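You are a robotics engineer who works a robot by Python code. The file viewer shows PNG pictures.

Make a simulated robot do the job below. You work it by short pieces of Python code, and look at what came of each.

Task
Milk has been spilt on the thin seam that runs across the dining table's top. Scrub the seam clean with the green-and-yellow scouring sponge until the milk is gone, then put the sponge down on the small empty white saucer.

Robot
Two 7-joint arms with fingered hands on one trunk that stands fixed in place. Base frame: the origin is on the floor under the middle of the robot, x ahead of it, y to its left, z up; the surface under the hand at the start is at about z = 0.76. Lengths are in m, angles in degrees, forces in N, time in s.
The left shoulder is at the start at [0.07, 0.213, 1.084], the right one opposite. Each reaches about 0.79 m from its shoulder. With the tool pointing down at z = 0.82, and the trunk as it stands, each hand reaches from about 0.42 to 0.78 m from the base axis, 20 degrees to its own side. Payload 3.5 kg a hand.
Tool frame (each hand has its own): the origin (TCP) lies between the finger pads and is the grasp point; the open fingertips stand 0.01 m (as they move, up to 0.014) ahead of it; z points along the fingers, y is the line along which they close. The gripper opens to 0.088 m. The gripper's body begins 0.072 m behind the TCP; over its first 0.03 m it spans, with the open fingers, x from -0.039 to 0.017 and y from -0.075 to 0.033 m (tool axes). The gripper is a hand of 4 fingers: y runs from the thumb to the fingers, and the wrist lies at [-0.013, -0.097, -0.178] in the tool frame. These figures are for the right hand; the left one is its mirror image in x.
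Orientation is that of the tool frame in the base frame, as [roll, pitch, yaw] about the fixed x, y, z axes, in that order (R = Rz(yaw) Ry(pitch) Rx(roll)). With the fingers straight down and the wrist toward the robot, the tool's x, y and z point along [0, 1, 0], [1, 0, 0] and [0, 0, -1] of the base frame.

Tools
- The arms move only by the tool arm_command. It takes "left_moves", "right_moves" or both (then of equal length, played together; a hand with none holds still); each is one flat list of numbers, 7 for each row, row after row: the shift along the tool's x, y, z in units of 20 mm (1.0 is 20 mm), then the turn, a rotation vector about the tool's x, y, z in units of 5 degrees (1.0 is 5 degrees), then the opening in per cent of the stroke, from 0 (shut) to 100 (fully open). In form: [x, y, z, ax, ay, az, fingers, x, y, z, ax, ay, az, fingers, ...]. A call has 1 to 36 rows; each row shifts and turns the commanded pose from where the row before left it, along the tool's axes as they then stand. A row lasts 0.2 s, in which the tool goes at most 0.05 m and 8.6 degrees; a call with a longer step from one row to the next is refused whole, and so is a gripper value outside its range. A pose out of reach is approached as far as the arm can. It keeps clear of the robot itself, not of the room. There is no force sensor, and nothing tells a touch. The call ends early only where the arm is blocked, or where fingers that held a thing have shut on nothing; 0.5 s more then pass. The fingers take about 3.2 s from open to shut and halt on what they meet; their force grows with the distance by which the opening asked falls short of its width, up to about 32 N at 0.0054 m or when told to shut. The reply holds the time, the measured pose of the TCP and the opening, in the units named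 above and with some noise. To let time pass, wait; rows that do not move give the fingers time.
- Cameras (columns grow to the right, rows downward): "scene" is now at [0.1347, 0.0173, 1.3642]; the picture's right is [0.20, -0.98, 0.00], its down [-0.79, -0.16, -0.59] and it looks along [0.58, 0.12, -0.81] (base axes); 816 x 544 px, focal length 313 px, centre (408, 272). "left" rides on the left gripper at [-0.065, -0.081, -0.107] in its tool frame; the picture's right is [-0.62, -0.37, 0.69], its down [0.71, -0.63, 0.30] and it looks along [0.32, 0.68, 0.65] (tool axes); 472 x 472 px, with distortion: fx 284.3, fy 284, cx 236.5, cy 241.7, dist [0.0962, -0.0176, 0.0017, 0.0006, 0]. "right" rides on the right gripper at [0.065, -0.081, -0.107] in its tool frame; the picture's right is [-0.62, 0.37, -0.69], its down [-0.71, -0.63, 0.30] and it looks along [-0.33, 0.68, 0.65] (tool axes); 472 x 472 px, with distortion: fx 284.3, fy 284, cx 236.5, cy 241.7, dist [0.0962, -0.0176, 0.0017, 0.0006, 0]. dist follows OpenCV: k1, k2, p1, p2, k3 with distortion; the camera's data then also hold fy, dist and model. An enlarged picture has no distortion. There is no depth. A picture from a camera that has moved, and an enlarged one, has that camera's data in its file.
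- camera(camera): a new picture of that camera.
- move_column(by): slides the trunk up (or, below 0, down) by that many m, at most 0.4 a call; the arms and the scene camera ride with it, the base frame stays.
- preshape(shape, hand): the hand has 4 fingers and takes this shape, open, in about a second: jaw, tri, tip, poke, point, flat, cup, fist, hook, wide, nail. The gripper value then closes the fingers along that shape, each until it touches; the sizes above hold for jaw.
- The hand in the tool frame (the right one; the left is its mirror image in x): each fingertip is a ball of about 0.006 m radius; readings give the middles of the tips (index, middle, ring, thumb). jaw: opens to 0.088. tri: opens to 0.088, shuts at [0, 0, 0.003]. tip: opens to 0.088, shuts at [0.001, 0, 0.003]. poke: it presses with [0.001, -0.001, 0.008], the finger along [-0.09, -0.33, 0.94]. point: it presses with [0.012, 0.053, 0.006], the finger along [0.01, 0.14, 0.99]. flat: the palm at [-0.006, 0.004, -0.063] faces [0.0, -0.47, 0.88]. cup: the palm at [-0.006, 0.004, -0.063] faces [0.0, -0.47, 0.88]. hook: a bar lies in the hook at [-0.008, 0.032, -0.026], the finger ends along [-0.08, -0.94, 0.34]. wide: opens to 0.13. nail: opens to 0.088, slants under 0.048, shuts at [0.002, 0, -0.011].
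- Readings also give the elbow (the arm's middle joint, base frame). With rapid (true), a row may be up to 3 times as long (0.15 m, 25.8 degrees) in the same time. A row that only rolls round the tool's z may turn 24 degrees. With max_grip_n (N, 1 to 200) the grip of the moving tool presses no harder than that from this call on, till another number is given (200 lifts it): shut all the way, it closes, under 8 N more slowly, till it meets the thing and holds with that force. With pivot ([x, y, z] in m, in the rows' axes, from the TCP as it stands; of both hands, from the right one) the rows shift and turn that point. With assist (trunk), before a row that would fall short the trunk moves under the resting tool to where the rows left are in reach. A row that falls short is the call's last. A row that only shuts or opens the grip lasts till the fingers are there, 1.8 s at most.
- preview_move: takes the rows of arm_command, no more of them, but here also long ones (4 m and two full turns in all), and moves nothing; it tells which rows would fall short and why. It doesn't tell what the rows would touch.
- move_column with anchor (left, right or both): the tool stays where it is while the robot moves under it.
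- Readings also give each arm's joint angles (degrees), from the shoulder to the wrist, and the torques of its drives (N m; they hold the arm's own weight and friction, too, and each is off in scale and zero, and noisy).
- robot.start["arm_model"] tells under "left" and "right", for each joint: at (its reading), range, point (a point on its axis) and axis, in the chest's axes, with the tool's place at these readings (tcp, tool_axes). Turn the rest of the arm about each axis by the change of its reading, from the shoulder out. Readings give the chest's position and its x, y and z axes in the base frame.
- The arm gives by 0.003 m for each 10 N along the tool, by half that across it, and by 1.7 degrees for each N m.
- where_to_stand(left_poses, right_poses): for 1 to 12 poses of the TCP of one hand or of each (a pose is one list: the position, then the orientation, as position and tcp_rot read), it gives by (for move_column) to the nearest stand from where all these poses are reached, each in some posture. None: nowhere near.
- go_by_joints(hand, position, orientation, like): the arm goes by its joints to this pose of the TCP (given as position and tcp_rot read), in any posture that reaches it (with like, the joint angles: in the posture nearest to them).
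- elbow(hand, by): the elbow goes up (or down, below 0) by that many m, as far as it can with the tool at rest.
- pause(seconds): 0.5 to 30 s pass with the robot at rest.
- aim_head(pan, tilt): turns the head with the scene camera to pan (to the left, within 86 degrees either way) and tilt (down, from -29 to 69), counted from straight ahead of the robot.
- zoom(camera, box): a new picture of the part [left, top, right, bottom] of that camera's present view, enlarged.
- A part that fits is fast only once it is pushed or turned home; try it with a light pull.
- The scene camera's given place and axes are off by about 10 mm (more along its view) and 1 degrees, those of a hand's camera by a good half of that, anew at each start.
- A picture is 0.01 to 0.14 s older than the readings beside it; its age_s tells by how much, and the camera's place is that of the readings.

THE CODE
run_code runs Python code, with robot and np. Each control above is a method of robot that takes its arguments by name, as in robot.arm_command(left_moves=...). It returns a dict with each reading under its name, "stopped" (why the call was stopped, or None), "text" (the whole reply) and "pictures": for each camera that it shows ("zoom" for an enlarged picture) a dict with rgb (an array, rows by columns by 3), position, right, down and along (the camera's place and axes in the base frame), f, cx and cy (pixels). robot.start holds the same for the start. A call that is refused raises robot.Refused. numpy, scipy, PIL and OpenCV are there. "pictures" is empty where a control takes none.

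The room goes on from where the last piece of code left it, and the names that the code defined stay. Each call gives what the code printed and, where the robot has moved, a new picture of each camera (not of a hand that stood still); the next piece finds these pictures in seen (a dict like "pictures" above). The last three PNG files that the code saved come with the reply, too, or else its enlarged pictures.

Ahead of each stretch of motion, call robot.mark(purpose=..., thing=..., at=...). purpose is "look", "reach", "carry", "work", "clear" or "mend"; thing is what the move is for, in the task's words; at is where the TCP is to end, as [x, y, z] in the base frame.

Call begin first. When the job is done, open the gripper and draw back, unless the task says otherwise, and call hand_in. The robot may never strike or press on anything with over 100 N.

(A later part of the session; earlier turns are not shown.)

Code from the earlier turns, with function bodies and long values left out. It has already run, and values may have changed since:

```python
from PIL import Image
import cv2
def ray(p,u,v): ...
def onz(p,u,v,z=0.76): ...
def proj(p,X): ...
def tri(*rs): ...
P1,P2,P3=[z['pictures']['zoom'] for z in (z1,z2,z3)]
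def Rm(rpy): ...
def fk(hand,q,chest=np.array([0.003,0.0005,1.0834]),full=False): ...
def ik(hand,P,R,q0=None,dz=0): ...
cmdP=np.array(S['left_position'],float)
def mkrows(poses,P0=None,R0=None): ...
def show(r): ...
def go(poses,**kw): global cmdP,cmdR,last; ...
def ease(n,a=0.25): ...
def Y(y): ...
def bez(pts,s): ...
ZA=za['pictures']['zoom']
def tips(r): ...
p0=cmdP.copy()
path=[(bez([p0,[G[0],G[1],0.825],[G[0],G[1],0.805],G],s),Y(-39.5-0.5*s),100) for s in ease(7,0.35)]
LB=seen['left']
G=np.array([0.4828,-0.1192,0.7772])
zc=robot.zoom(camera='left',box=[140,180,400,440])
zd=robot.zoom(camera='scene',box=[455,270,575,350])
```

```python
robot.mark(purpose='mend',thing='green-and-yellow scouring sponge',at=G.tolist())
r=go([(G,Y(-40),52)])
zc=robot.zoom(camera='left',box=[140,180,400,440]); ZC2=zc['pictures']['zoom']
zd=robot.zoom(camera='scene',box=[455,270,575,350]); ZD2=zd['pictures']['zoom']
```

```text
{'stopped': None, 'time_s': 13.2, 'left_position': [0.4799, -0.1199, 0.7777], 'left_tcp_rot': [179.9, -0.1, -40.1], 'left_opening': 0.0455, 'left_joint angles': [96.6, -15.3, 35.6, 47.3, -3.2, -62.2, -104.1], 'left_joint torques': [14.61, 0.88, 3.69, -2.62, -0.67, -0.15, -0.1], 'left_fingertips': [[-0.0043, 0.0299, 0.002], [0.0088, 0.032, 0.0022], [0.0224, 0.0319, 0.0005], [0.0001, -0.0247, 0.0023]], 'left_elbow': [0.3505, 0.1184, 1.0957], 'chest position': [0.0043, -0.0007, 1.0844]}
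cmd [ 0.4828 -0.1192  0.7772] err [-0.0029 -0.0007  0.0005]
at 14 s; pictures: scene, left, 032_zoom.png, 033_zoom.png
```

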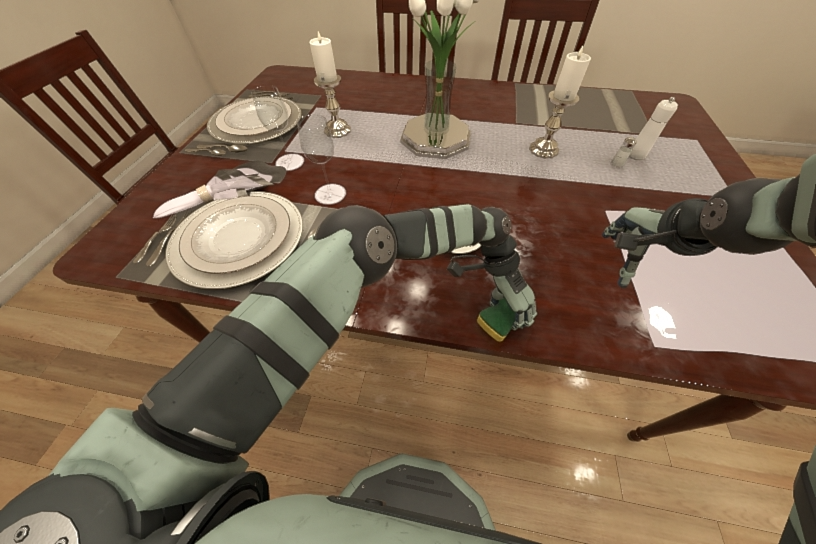

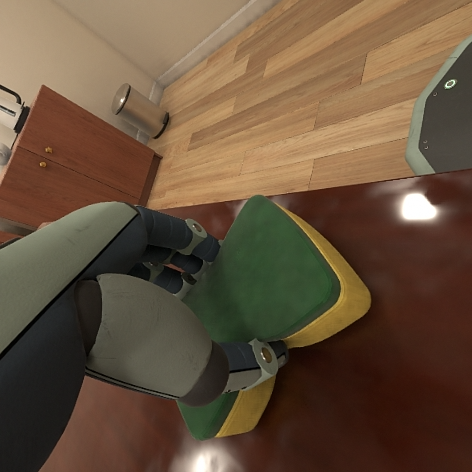

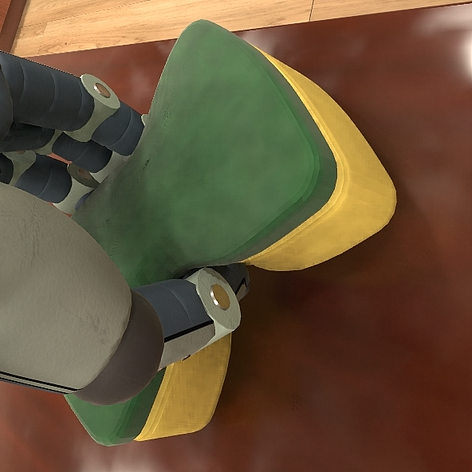

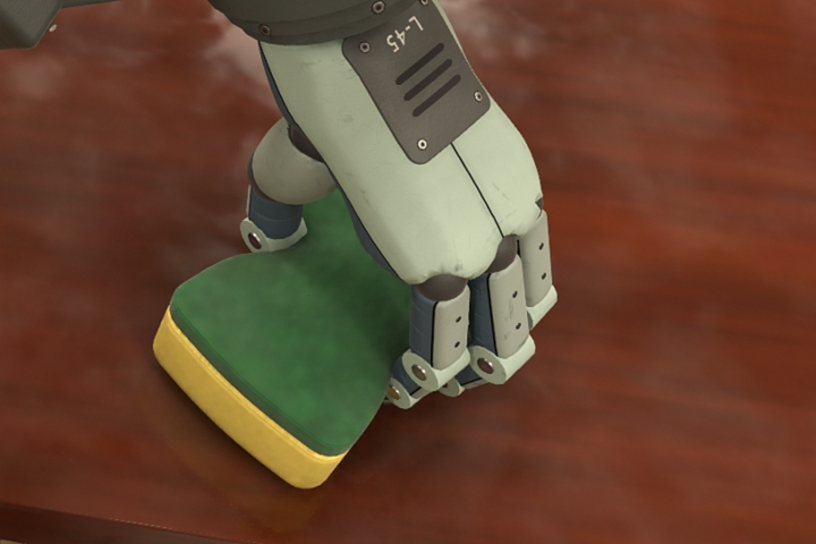

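```python
g=52
A0=np.array([0.487,0.188,0.790])
robot.mark(purpose='carry',thing='green-and-yellow scouring sponge',at=A0.tolist())
p0=cmdP.copy()
ss=ease(26,0.22)
def sm(x): x=np.clip(x,0,1); return x
path=[(bez([p0,p0+[0,0,0.09],[0.475,0.17,0.86],A0],s),Y(-40+130*sm((s-0.05)/0.95)),g) for s in ss]
rows,_,_=mkrows(path);print(np.abs(np.array(rows).reshape(-1,7)).max(0))
t=robot.preview_move(left_moves=rows)['text'];print(t)
if t.startswith('every row'):
    r=go(path)
    zc=robot.zoom(camera='left',box=[140,180,400,440]); ZC3=zc['pictures']['zoom']
    zd=robot.zoom(camera='scene',box=[290,230,440,340]); ZD3=zd['pictures']['zoom']
```

```text
[ 0.7107  1.0619  0.4595  0.      0.      1.3495 52.    ]
every row is in reach
left fingertips at the last pose, as now bent (base frame): [[0.511, 0.183, 0.788], [0.511, 0.197, 0.788], [0.512, 0.211, 0.791], [0.462, 0.188, 0.788]]
{'stopped': None, 'time_s': 20.3, 'left_position': [0.4854, 0.1883, 0.7921], 'left_tcp_rot': [-179.9, -0.3, 89.9], 'left_opening': 0.04, 'left_joint angles': [120.0, 32.4, 35.3, 121.0, 37.8, 31.8, -14.3], 'left_joint torques': [11.3, -2.01, 5.1, -0.36, -0.21, 0.36, -0.07], 'left_fingertips': [[-0.0054, 0.0262, 0.0042], [0.0089, 0.0266, 0.0042], [0.0221, 0.0315, 0.0005], [-0.0011, -0.0272, 0.0028]], 'left_elbow': [0.3052, 0.3577, 1.1924], 'chest position': [0.0022, -0.0004, 1.0852]}
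cmd [0.487 0.188 0.79 ] err [-0.0016  0.0003  0.0021]
at 20 s; pictures: scene, left, 037_zoom.png, 038_zoom.png
```

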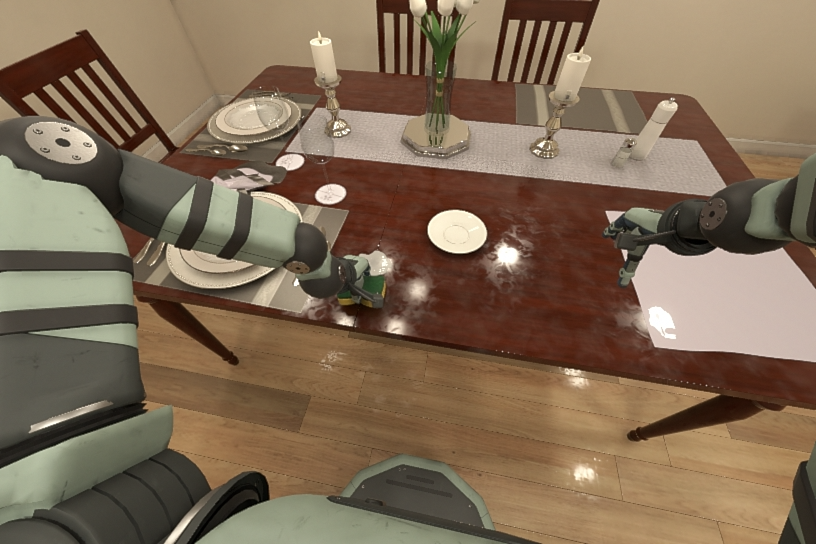

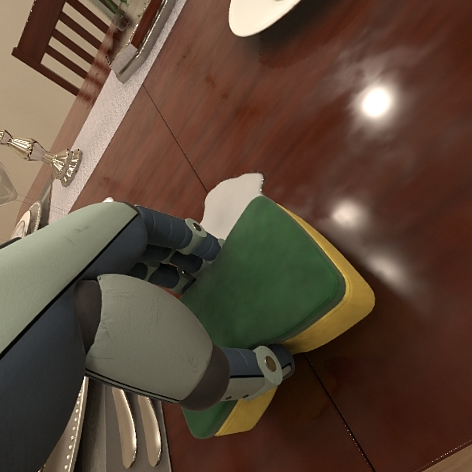

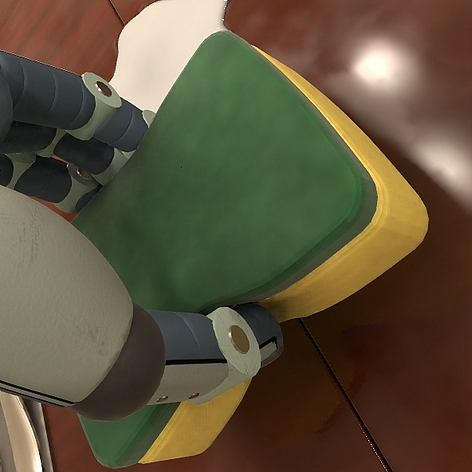

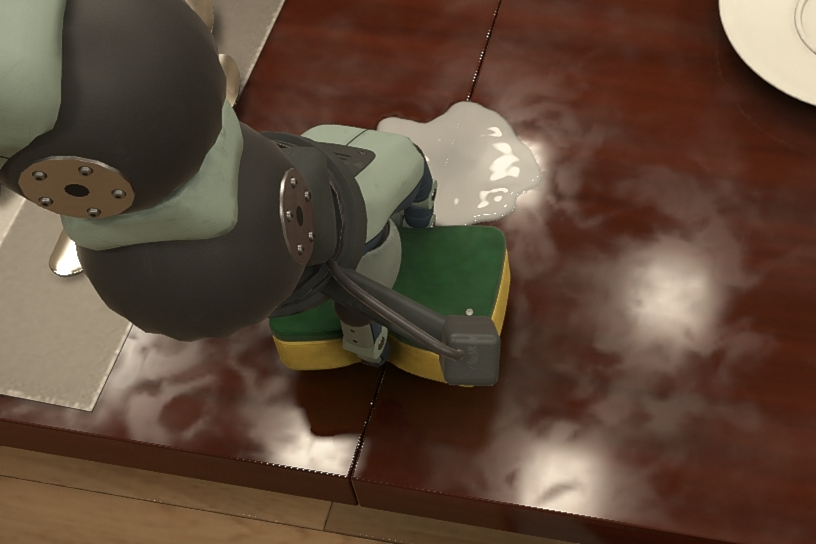

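```python
LC=seen['left']
print('seam',[onz(LC,*a,0.76) for a in ((142,84),(208,192),(307,358),(374,470))])
robot.mark(purpose='work',thing='milk on the seam, scrubbed with the sponge',at=[0.66,0.189,0.773])
zc_=0.7725
path=[([0.488,0.188,0.785],Y(90),g),([0.490,0.188,0.778],Y(90),g),([0.494,0.188,0.774],Y(90),g),([0.501,0.188,zc_],Y(90),g)]
for x in np.linspace(0.511,0.651,14): path.append(([x,0.188+(x-0.5)*0.01,zc_],Y(90),g))
path+=[([0.658,0.1895,zc_],Y(90),g),([0.661,0.1895,zc_],Y(90),g)]
r=go(path)
zc=robot.zoom(camera='left',box=[172,172,472,472]); ZC3=zc['pictures']['zoom']
zd=robot.zoom(camera='scene',box=[300,200,460,320]); ZD3=zd['pictures']['zoom']
```

```text
seam [array([0.9905, 0.1941, 0.76  ]), array([0.62  , 0.1915, 0.76  ]), array([0.4537, 0.1915, 0.76  ]), array([0.4081, 0.1915, 0.76  ])]
{'stopped': None, 'time_s': 24.8, 'left_position': [0.6609, 0.1893, 0.7741], 'left_tcp_rot': [-180.0, 0.2, 89.7], 'left_opening': 0.0403, 'left_joint angles': [104.8, 18.3, 37.2, 71.1, 27.6, 4.4, -29.1], 'left_joint torques': [14.35, -0.73, 4.18, -2.23, -0.46, 0.39, -0.07], 'left_fingertips': [[-0.0054, 0.0262, 0.0042], [0.0089, 0.0266, 0.0042], [0.0225, 0.0298, 0.0001], [0.0001, -0.0287, 0.0025]], 'left_elbow': [0.3503, 0.2907, 1.1328], 'chest position': [0.0022, -0.0007, 1.0847]}
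cmd [0.661  0.1895 0.7725] err [-0.0001 -0.0002  0.0016]
at 25 s; pictures: scene, left, 041_zoom.png, 042_zoom.png
```

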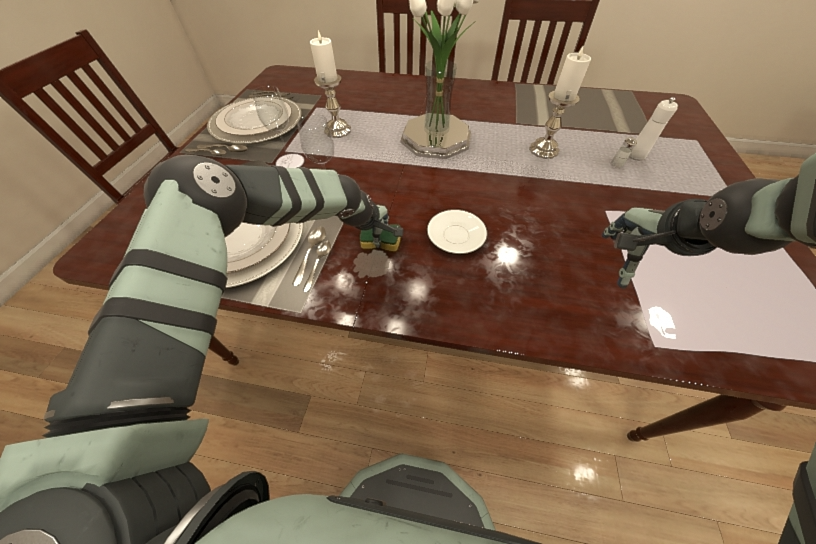

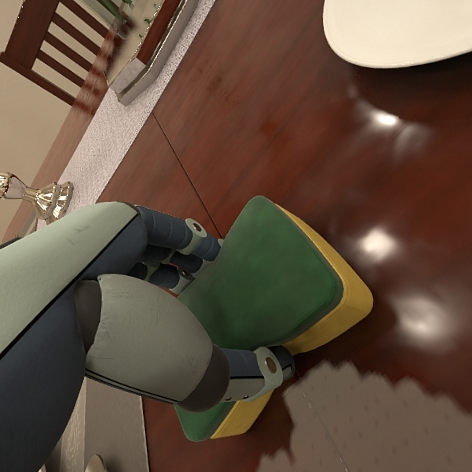

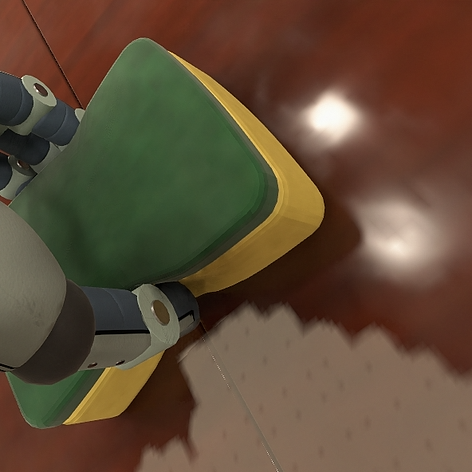

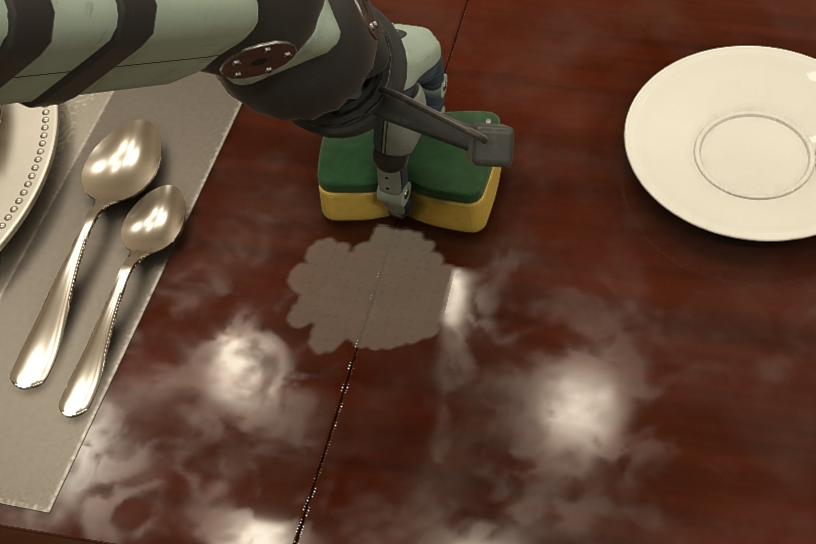

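```python
def strokes(pts,n=8,z=None):
    out=[];p=cmdP.copy()
    for q in pts:
        q=np.array([q[0],q[1],cmdP[2] if z is None else z])
        for i in range(1,n+1):
            s=(1-np.cos(np.pi*i/n))/2; s2=min(1,i/2.5)
            out.append(([p[0]+(q[0]-p[0])*s,p[1]+(q[1]-p[1])*s2,p[2]+(q[2]-p[2])*s2],Y(90),g))
        p=q
    return out
def look():
    global ZC3,ZD3
    ZC3=robot.zoom(camera='left',box=[172,172,472,472])['pictures']['zoom']
    ZD3=robot.zoom(camera='scene',box=[300,200,460,320])['pictures']['zoom']
robot.mark(purpose='work',thing='milk on the seam, scrubbed with the sponge',at=[0.66,0.19,0.772])
r=go(strokes([(0.515,0.178),(0.645,0.178),(0.515,0.203),(0.66,0.203)],n=8,z=0.772))
look()
```

```text
{'stopped': None, 'time_s': 31.5, 'left_position': [0.6592, 0.203, 0.774], 'left_tcp_rot': [-179.9, 0.2, 89.8], 'left_opening': 0.0404, 'left_joint angles': [105.2, 19.9, 36.4, 71.5, 26.6, 4.0, -30.1], 'left_joint torques': [14.31, -0.81, 4.27, -1.68, -0.62, 0.49, -0.11], 'left_fingertips': [[-0.0054, 0.0262, 0.0042], [0.0089, 0.0266, 0.0042], [0.0225, 0.0298, 0.0001], [0.0001, -0.0287, 0.0025]], 'left_elbow': [0.3509, 0.2969, 1.1352], 'chest position': [0.0024, 0.0001, 1.0835]}
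cmd [0.66  0.203 0.772] err [-0.0008  0.      0.002 ]
at 32 s; pictures: scene, left, 045_zoom.png, 046_zoom.png
```

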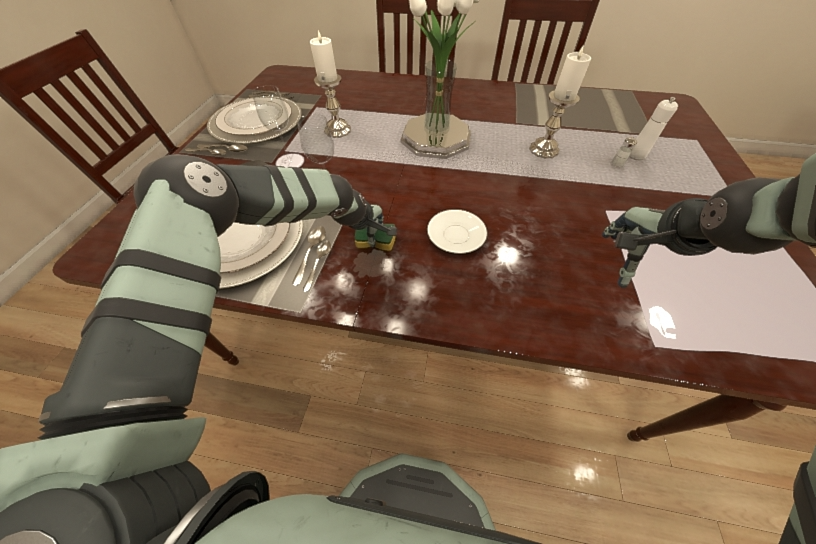

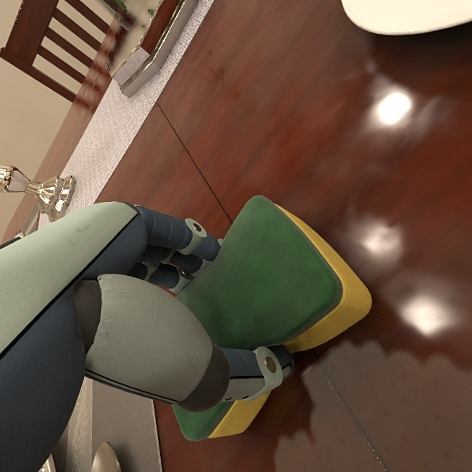

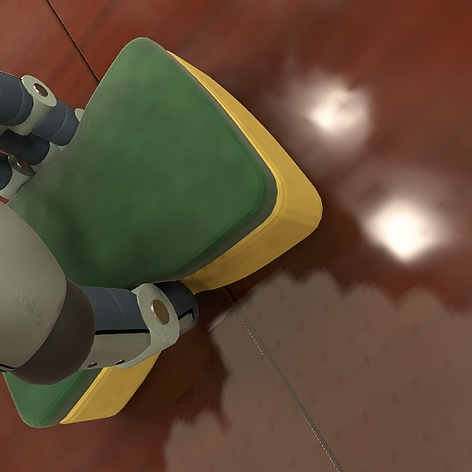

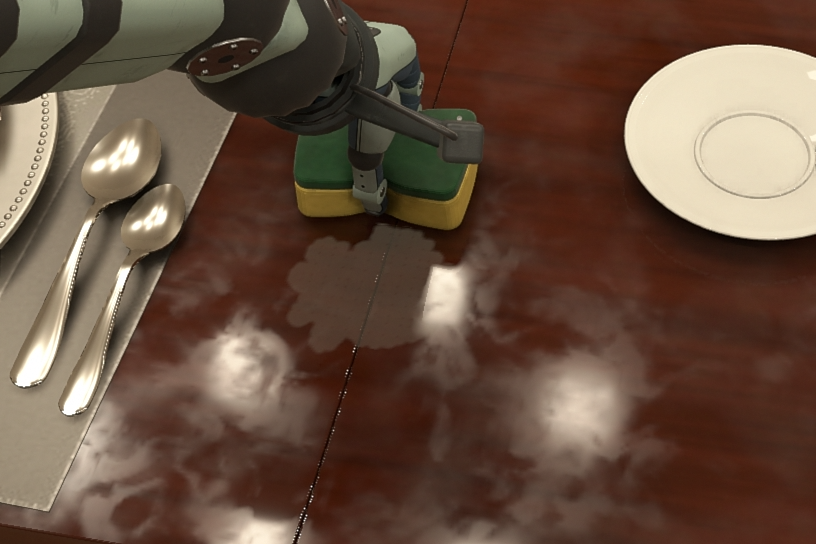

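```python
def film(Z):
    im=Z['rgb'].astype(float)
    out=[]
    for X in ([0.58,0.215,0.76],[0.555,0.205,0.76],[0.60,0.175,0.76],[0.61,0.265,0.76]):
        u,v=proj(Z,X).astype(int); out.append(im[v-6:v+6,u-6:u+6].mean((0,1)).round())
    return out
print(film(ZD3))
robot.mark(purpose='work',thing='milk on the seam, scrubbed with the sponge',at=[0.66,0.19,0.771])
def strokes2(pts,z):
    out=[];p=cmdP.copy()
    for x,y,n in pts:
        q=np.array([x,y,z])
        for i in range(1,n+1):
            s=(1-np.cos(np.pi*i/n))/2; s2=min(1,i/2.5)
            out.append(([p[0]+(q[0]-p[0])*s,p[1]+(q[1]-p[1])*s2,p[2]+(q[2]-p[2])*s2],Y(90),g))
        p=q
    return out
r=go(strokes2([(0.53,0.203,6),(0.625,0.203,4),(0.53,0.192,4),(0.625,0.18,4),(0.53,0.18,4),(0.625,0.18,4),(0.53,0.192,4),(0.66,0.2,6)],0.7705))
look();print(film(ZD3))
```

```text
[array([80., 59., 46.]), array([81., 60., 46.]), array([77., 58., 45.]), array([78., 49., 37.])]
{'stopped': None, 'time_s': 39.1, 'left_position': [0.6586, 0.1986, 0.7734], 'left_tcp_rot': [-179.9, 0.2, 89.7], 'left_opening': 0.0403, 'left_joint angles': [104.8, 19.8, 37.1, 71.5, 27.0, 4.4, -30.2], 'left_joint torques': [14.16, -0.68, 4.11, -1.88, -0.64, 0.51, -0.1], 'left_fingertips': [[-0.0054, 0.0262, 0.0042], [0.0091, 0.0253, 0.0037], [0.0239, 0.0306, 0.0004], [0.0001, -0.0287, 0.0025]], 'left_elbow': [0.3502, 0.294, 1.1348], 'chest position': [0.0029, -0.0002, 1.0835]}
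cmd [0.66   0.2    0.7705] err [-0.0014 -0.0014  0.0029]
[array([67., 41., 29.]), array([70., 44., 32.]), array([62., 39., 28.]), array([77., 48., 37.])]
at 39 s; pictures: scene, left, 049_zoom.png, 050_zoom.png
```

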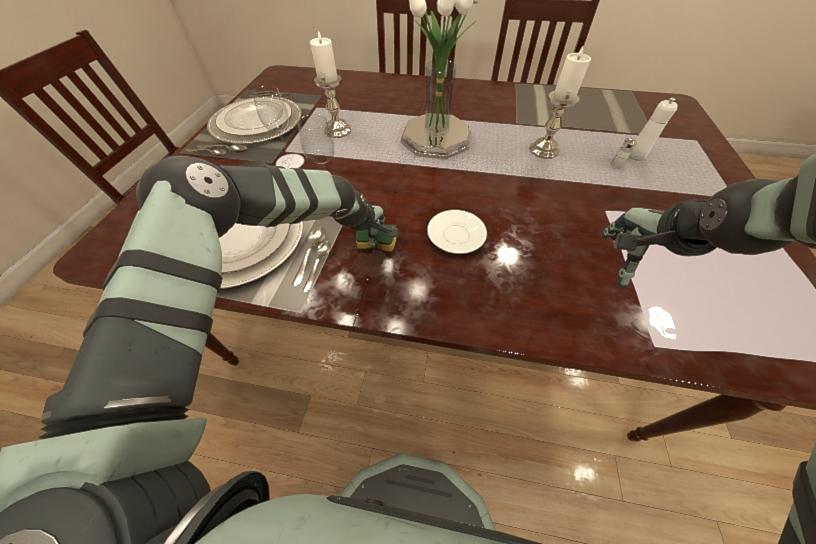

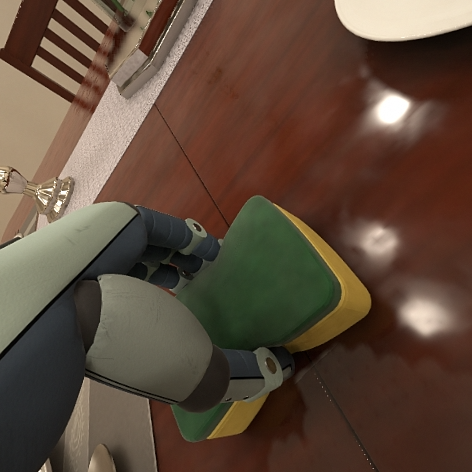

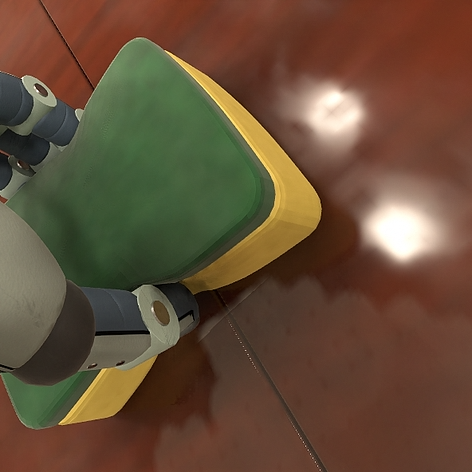

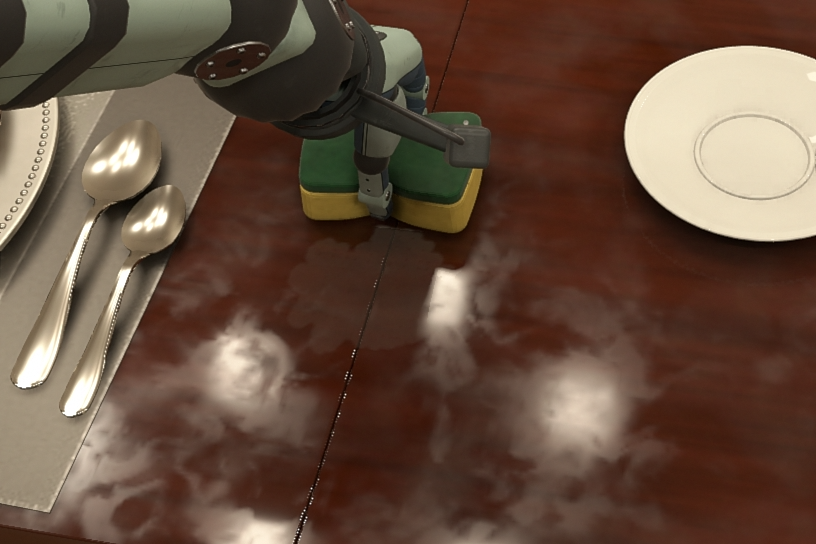

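```python
robot.mark(purpose='work',thing='milk on the seam, scrubbed with the sponge',at=[0.665,0.178,0.771])
r=go(strokes2([(0.525,0.205,6),(0.63,0.205,4),(0.525,0.205,4),(0.63,0.192,4),(0.525,0.18,4),(0.63,0.176,4),(0.525,0.176,4),(0.665,0.178,6)],0.7705))
look();print(film(ZD3))
```

```text
{'stopped': None, 'time_s': 46.7, 'left_position': [0.665, 0.1769, 0.7749], 'left_tcp_rot': [-179.8, 0.2, 89.7], 'left_opening': 0.0403, 'left_joint angles': [103.7, 16.6, 38.4, 68.9, 28.6, 3.8, -29.0], 'left_joint torques': [15.23, 0.3, 3.88, -2.34, -0.61, 0.36, -0.16], 'left_fingertips': [[-0.0054, 0.0262, 0.0042], [0.0088, 0.0275, 0.004], [0.0239, 0.0306, 0.0004], [0.0001, -0.0287, 0.0025]], 'left_elbow': [0.3548, 0.2804, 1.1298], 'chest position': [0.0028, -0.0003, 1.0833]}
cmd [0.665  0.178  0.7705] err [ 0.     -0.0011  0.0044]
[array([68., 37., 25.]), array([70., 41., 29.]), array([59., 30., 19.]), array([83., 52., 39.])]
at 47 s; pictures: scene, left, 053_zoom.png, 054_zoom.png
```

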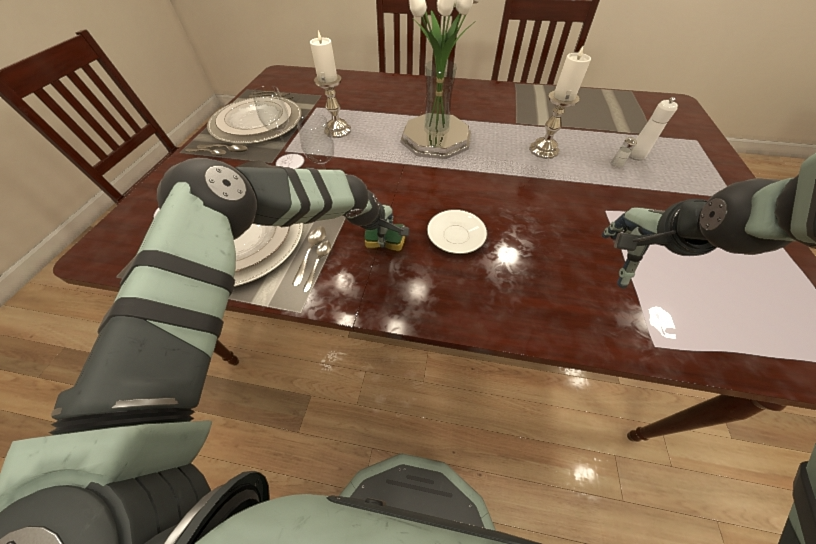

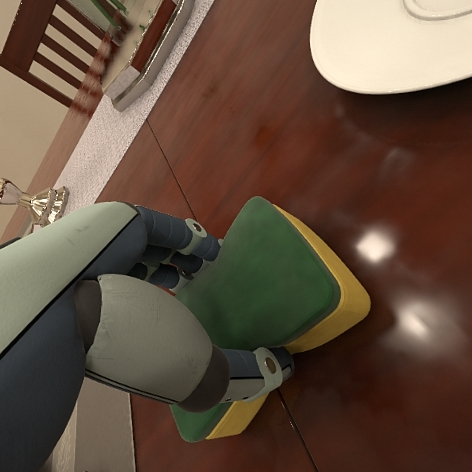

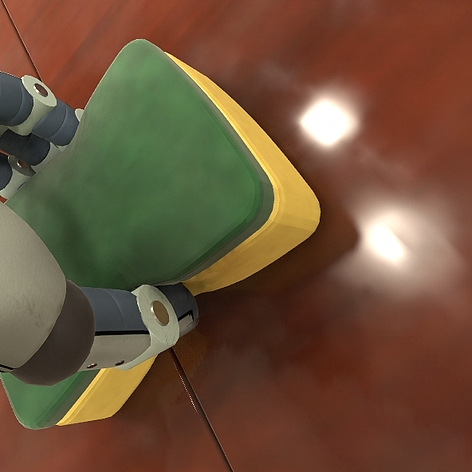

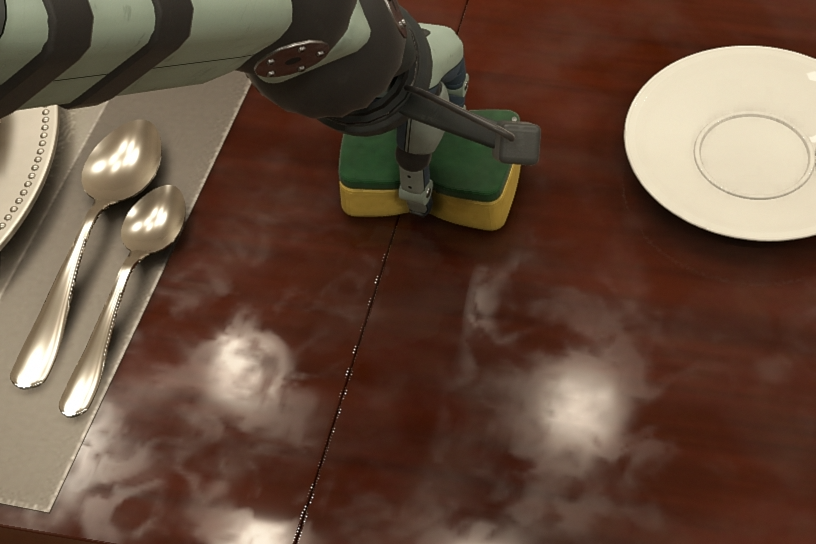

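```python
outline=[onz(P2,*q) for q in [(288,280),(290,322),(312,352),(385,350),(436,335),(462,295),(440,255),(425,232),(380,226),(358,247),(325,238)]]
def check(tag,lbox=[200,300,472,472]):
    for cam,box in (('scene',[345,243,405,283]),('left',lbox)):
        Z=robot.zoom(camera=cam,box=box)['pictures']['zoom']
        im=Z['rgb'].astype(float)
        b=cv2.GaussianBlur(im[...,2]-0.25*im[...,0],(0,0),1.2)
        lo,hi=np.percentile(b,[15,90]); e=np.clip((b-lo)/(hi-lo),0,1)*255
        e=np.dstack([e]*3).astype(np.uint8).copy()
        for X in outline: cv2.circle(e,tuple(int(a) for a in proj(Z,X)),2,(255,0,0),-1)
        Image.fromarray(np.hstack([Z['rgb'],e])).save(f'chk_{tag}_{cam}.png')
check('a')
```

```text
at 47 s; pictures: chk_a_scene.png, chk_a_left.png
```

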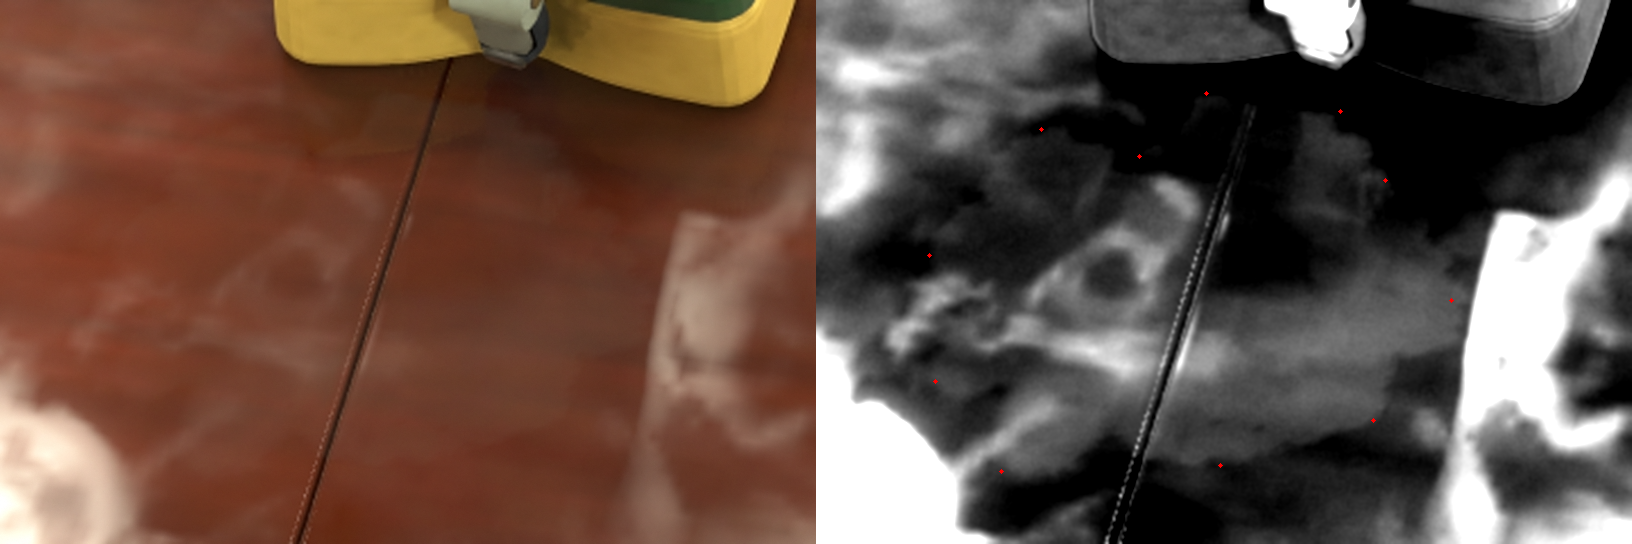

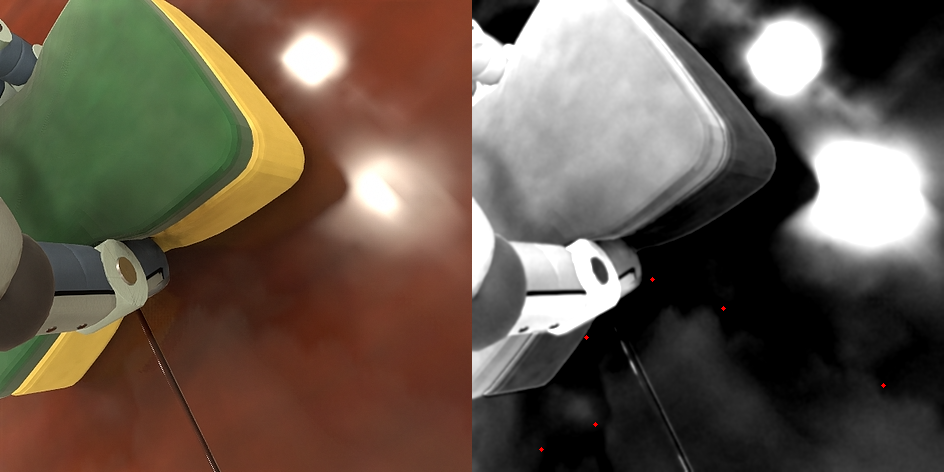

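```python
robot.mark(purpose='work',thing='milk on the seam, scrubbed with the sponge',at=[0.665,0.178,0.77])
r=go(strokes2([(0.515,0.176,6),(0.63,0.18,4),(0.515,0.192,4),(0.635,0.204,4),(0.515,0.204,4),(0.635,0.192,4),(0.515,0.182,4),(0.665,0.178,6)],0.770))
print(film(robot.zoom(camera='scene',box=[300,200,460,320])['pictures']['zoom']))
check('b')
```

```text
{'stopped': None, 'time_s': 54.4, 'left_position': [0.6653, 0.1771, 0.7744], 'left_tcp_rot': [-179.9, 0.2, 89.7], 'left_opening': 0.0404, 'left_joint angles': [103.2, 17.2, 39.8, 68.7, 29.4, 4.2, -30.0], 'left_joint torques': [14.21, 0.08, 3.88, -2.21, -0.61, 0.54, -0.12], 'left_fingertips': [[-0.0052, 0.0253, 0.0044], [0.0085, 0.0265, 0.0036], [0.0234, 0.0323, 0.0004], [0.0001, -0.0287, 0.0025]], 'left_elbow': [0.3533, 0.2836, 1.1251], 'chest position': [0.0025, -0.0002, 1.083]}
cmd [0.665 0.178 0.77 ] err [ 0.0003 -0.0009  0.0044]
[array([68., 37., 25.]), array([70., 40., 29.]), array([58., 29., 19.]), array([82., 50., 38.])]
at 54 s; pictures: scene, chk_b_scene.png, chk_b_left.png
```

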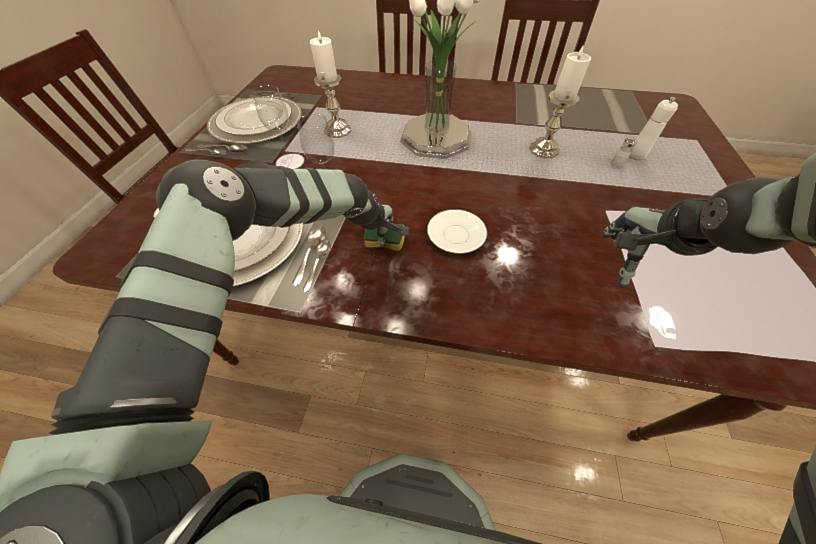

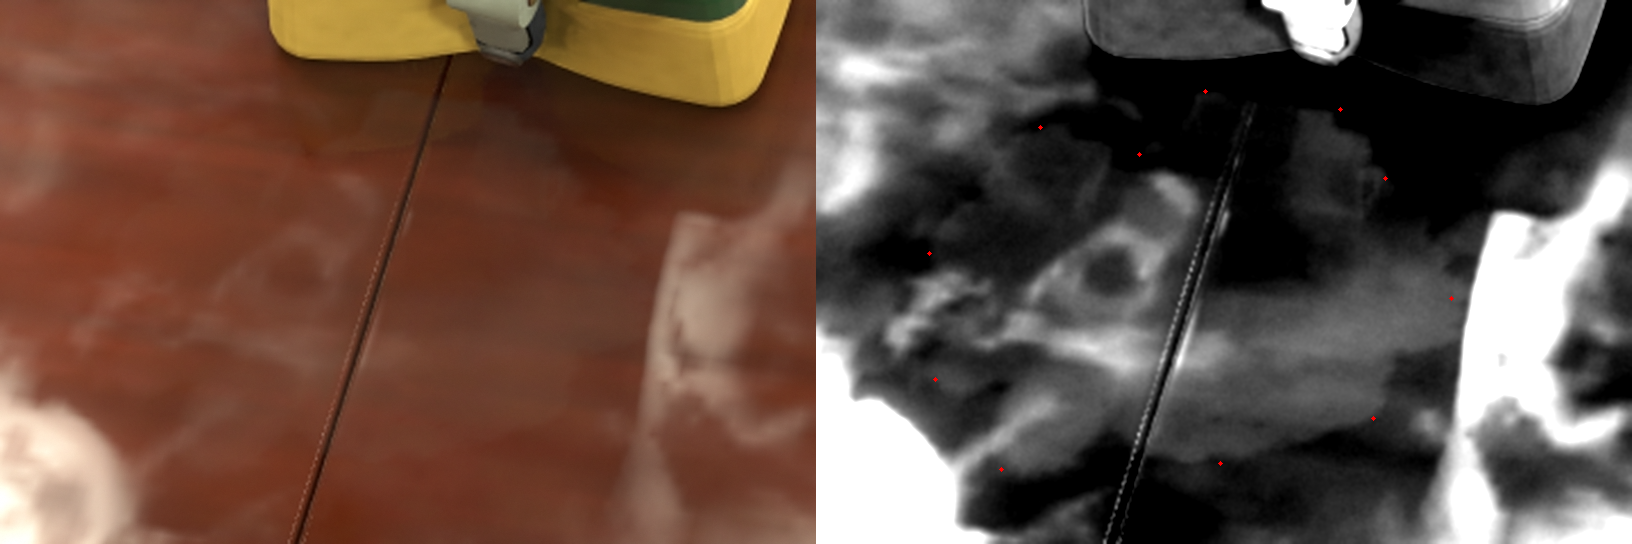

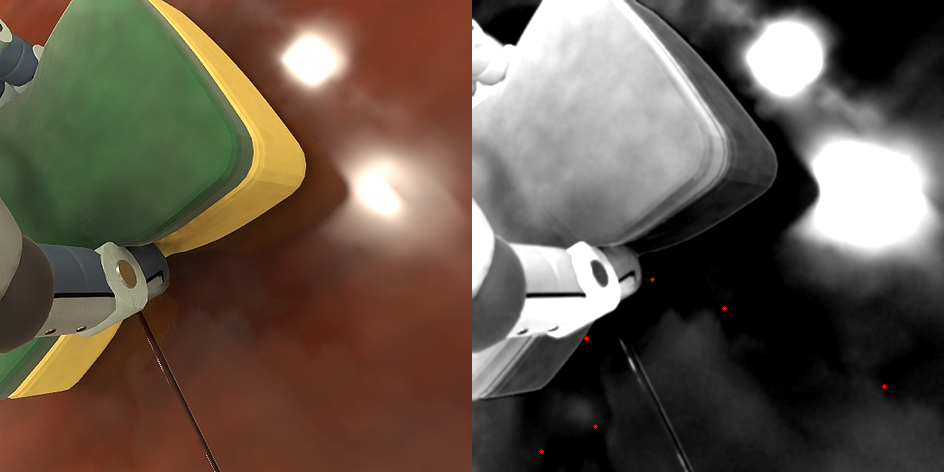

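```python
a=np.array(Image.open('chk_a_scene.png'))[:,:816].astype(np.float32); b=np.array(Image.open('chk_b_scene.png'))[:,:816].astype(np.float32)
W=np.eye(2,3,dtype=np.float32)
mask=np.zeros(a.shape[:2],np.uint8);mask[130:]=1
_,W=cv2.findTransformECC(a.mean(2),b.mean(2),W,cv2.MOTION_TRANSLATION,(3,100,1e-6),mask,5);print(W)
b2=cv2.warpAffine(b,W,(816,544),flags=cv2.INTER_LINEAR+cv2.WARP_INVERSE_MAP)
gain=a[480:530,350:600].mean((0,1))/b2[480:530,350:600].mean((0,1));print(gain)
d=cv2.GaussianBlur((a-b2*gain).mean(2),(0,0),2)
Image.fromarray(np.clip(128+d*25,0,255).astype(np.uint8)).save('diff.png')
for im in (a,b2):
    print(im[425:445,370:420].mean((0,1)),im[468:488,370:420].mean((0,1)),'|',im[140:170,510:540].mean((0,1)),im[130:160,565:595].mean((0,1)))
Z=robot.zoom(camera='left',box=[260,370,400,472])['pictures']['zoom']
im=Z['rgb'].astype(float);lo=np.percentile(im[250:],1,axis=(0,1));hi=np.percentile(im[250:],98,axis=(0,1))
Image.fromarray(np.hstack([Z['rgb'],np.clip((im-lo)/(hi-lo)*255,0,255).astype(np.uint8)])).save('l2.png')
```

```text
[[ 1.      0.     -1.0341]
 [ 0.      1.     -2.7315]]
[0.9991 1.0008 1.0025]
[110.942  59.453  41.905] [110.169  54.096  36.942] | [73.1933 43.2689 30.8344] [61.8578 29.0167 13.7489]
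[110.9636  59.5419  41.8824] [110.385   54.3265  37.0643] | [72.5189 42.8945 30.3717] [62.2438 29.3072 13.7211]
at 54 s; pictures: diff.png, l2.png
```

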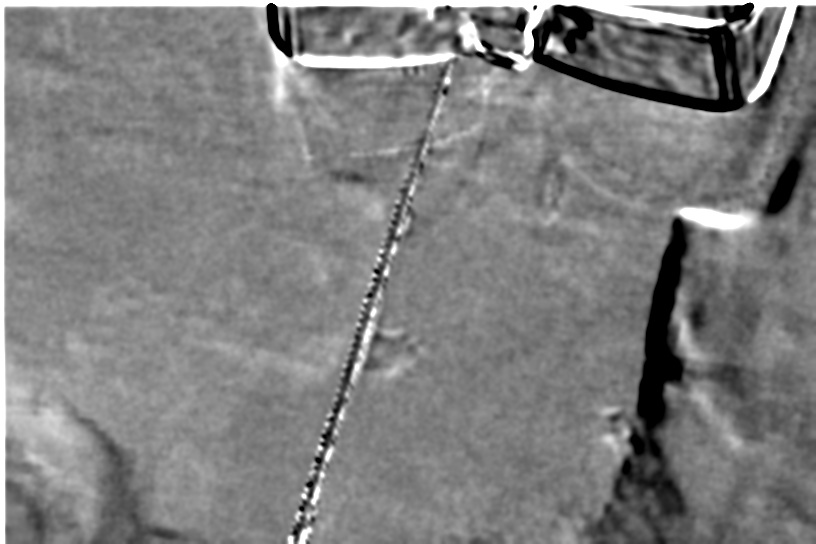

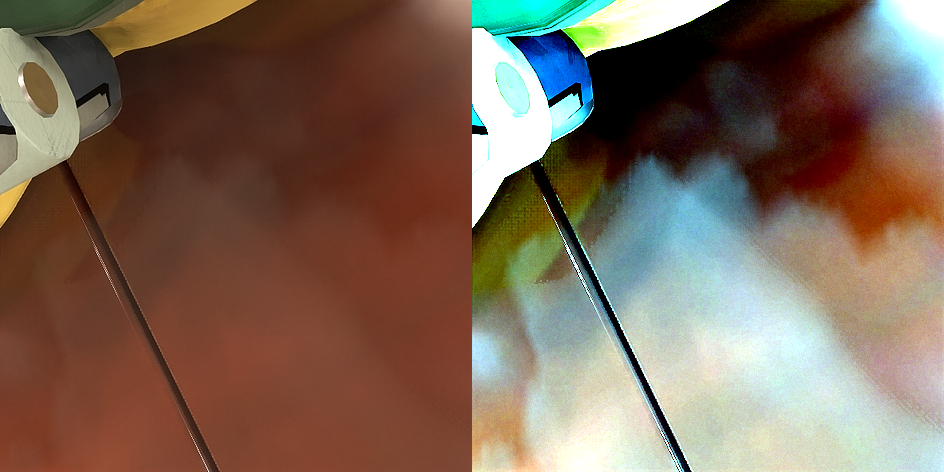

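```python
N=robot.camera(camera='left')['pictures']['left']
def crop(p): return cv2.resize(p['rgb'][180:460,150:400],None,fx=2.5,fy=2.5,interpolation=cv2.INTER_CUBIC)
A,B=crop(LC),crop(N)
def ymask(im):
    h=cv2.cvtColor(im,cv2.COLOR_RGB2HSV);return (((h[...,0]>16)&(h[...,0]<30)&(h[...,1]>130)&(h[...,2]>75))|((h[...,0]>35)&(h[...,0]<80)&(h[...,1]>60))).astype(np.uint8)
cs,_=cv2.findContours(cv2.morphologyEx(ymask(A),cv2.MORPH_OPEN,np.ones((5,5))),cv2.RETR_EXTERNAL,cv2.CHAIN_APPROX_NONE)
B2=B.copy();cv2.drawContours(B2,[c for c in cs if len(c)>100],-1,(0,255,255),1)
Image.fromarray(np.hstack([A,B2])).save('cmp.png')
Z=robot.zoom(camera='scene',box=[350,215,420,262])['pictures']['zoom']
Image.fromarray((255*(Z['rgb']/255.)**0.6).astype(np.uint8)).save('s.png')
```

```text
at 54 s; pictures: cmp.png, s.png
```

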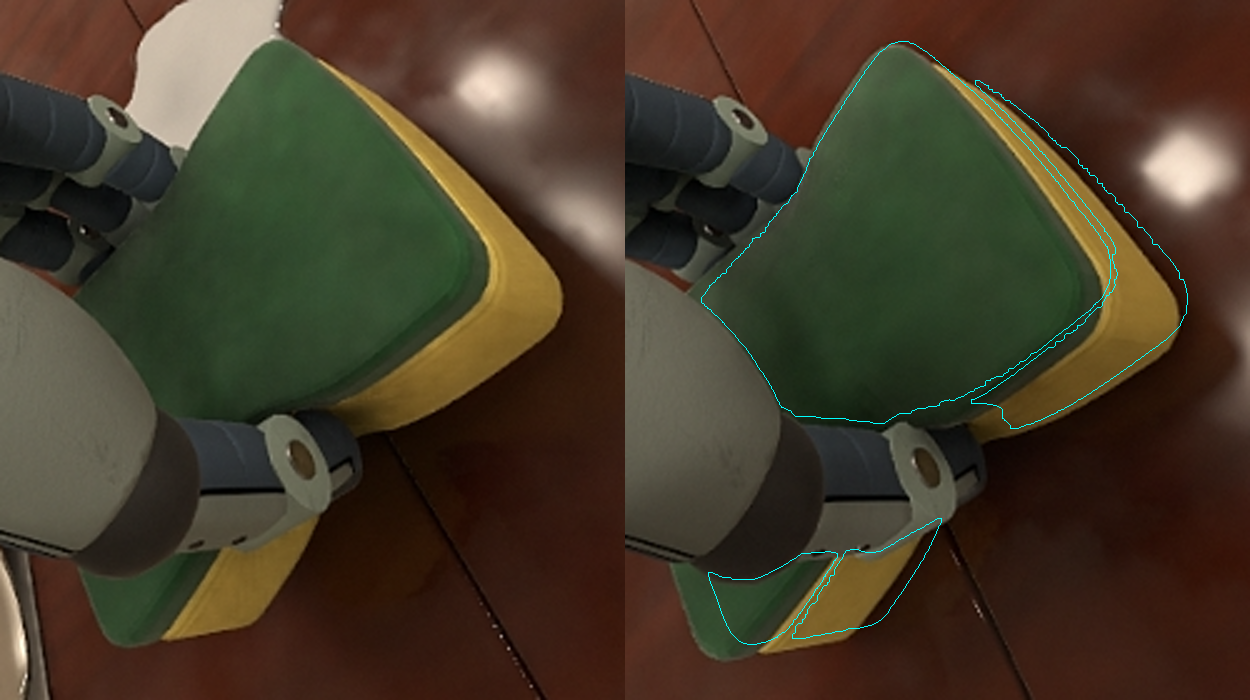

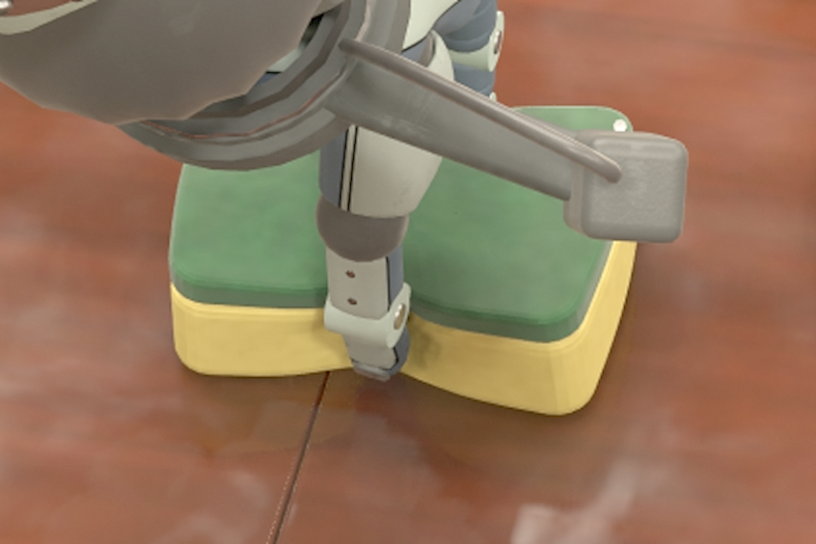

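```python
robot.mark(purpose='work',thing='milk on the seam, scrubbed with the sponge',at=[0.665,0.178,0.768])
r=go(strokes2([(0.515,0.178,7),(0.635,0.192,5),(0.515,0.200,5),(0.635,0.192,5),(0.515,0.182,5),(0.665,0.178,7)],0.768))
check('c')
def diff(f1,f2):
    a=np.array(Image.open(f1))[:,:816].astype(np.float32); b=np.array(Image.open(f2))[:,:816].astype(np.float32)
    W=np.eye(2,3,dtype=np.float32)
    _,W=cv2.findTransformECC(a.mean(2),b.mean(2),W,cv2.MOTION_TRANSLATION,(3,100,1e-6),mask,5)
    b2=cv2.warpAffine(b,W,(816,544),flags=cv2.INTER_LINEAR+cv2.WARP_INVERSE_MAP)
    gain=a[480:530,350:600].mean((0,1))/b2[480:530,350:600].mean((0,1))
    d=cv2.GaussianBlur((a-b2*gain).mean(2),(0,0),2)
    Image.fromarray(np.clip(128+d*25,0,255).astype(np.uint8)).save('diff.png')
    for im in (a,b2):
        print(im[425:445,370:420].mean((0,1)),im[468:488,370:420].mean((0,1)),'|',im[140:170,510:540].mean((0,1)),im[130:160,565:595].mean((0,1)))
diff('chk_b_scene.png','chk_c_scene.png')
```

```text
{'stopped': None, 'time_s': 61.7, 'left_position': [0.6658, 0.176, 0.7723], 'left_tcp_rot': [-179.9, 0.2, 89.7], 'left_opening': 0.0409, 'left_joint angles': [102.9, 16.7, 39.3, 68.1, 29.0, 4.0, -29.6], 'left_joint torques': [14.14, -0.64, 4.1, -2.11, -0.59, 0.37, -0.12], 'left_fingertips': [[-0.0052, 0.0253, 0.0044], [0.0085, 0.0265, 0.0036], [0.0234, 0.0323, 0.0004], [0.0002, -0.0291, 0.0034]], 'left_elbow': [0.3559, 0.2786, 1.1286], 'chest position': [0.0029, 0.0003, 1.0852]}
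cmd [0.665 0.178 0.768] err [ 0.0008 -0.002   0.0043]
[110.829  59.838  42.046] [110.348  54.096  36.917] | [73.3333 43.0378 30.3267] [62.4067 29.0589 13.5611]
[111.1235  60.022   42.1856] [110.4324  54.1123  37.0458] | [74.3674 43.6216 30.8566] [62.1612 28.6556 14.2339]
at 62 s; pictures: scene, chk_c_scene.png, chk_c_left.png, diff.png
```

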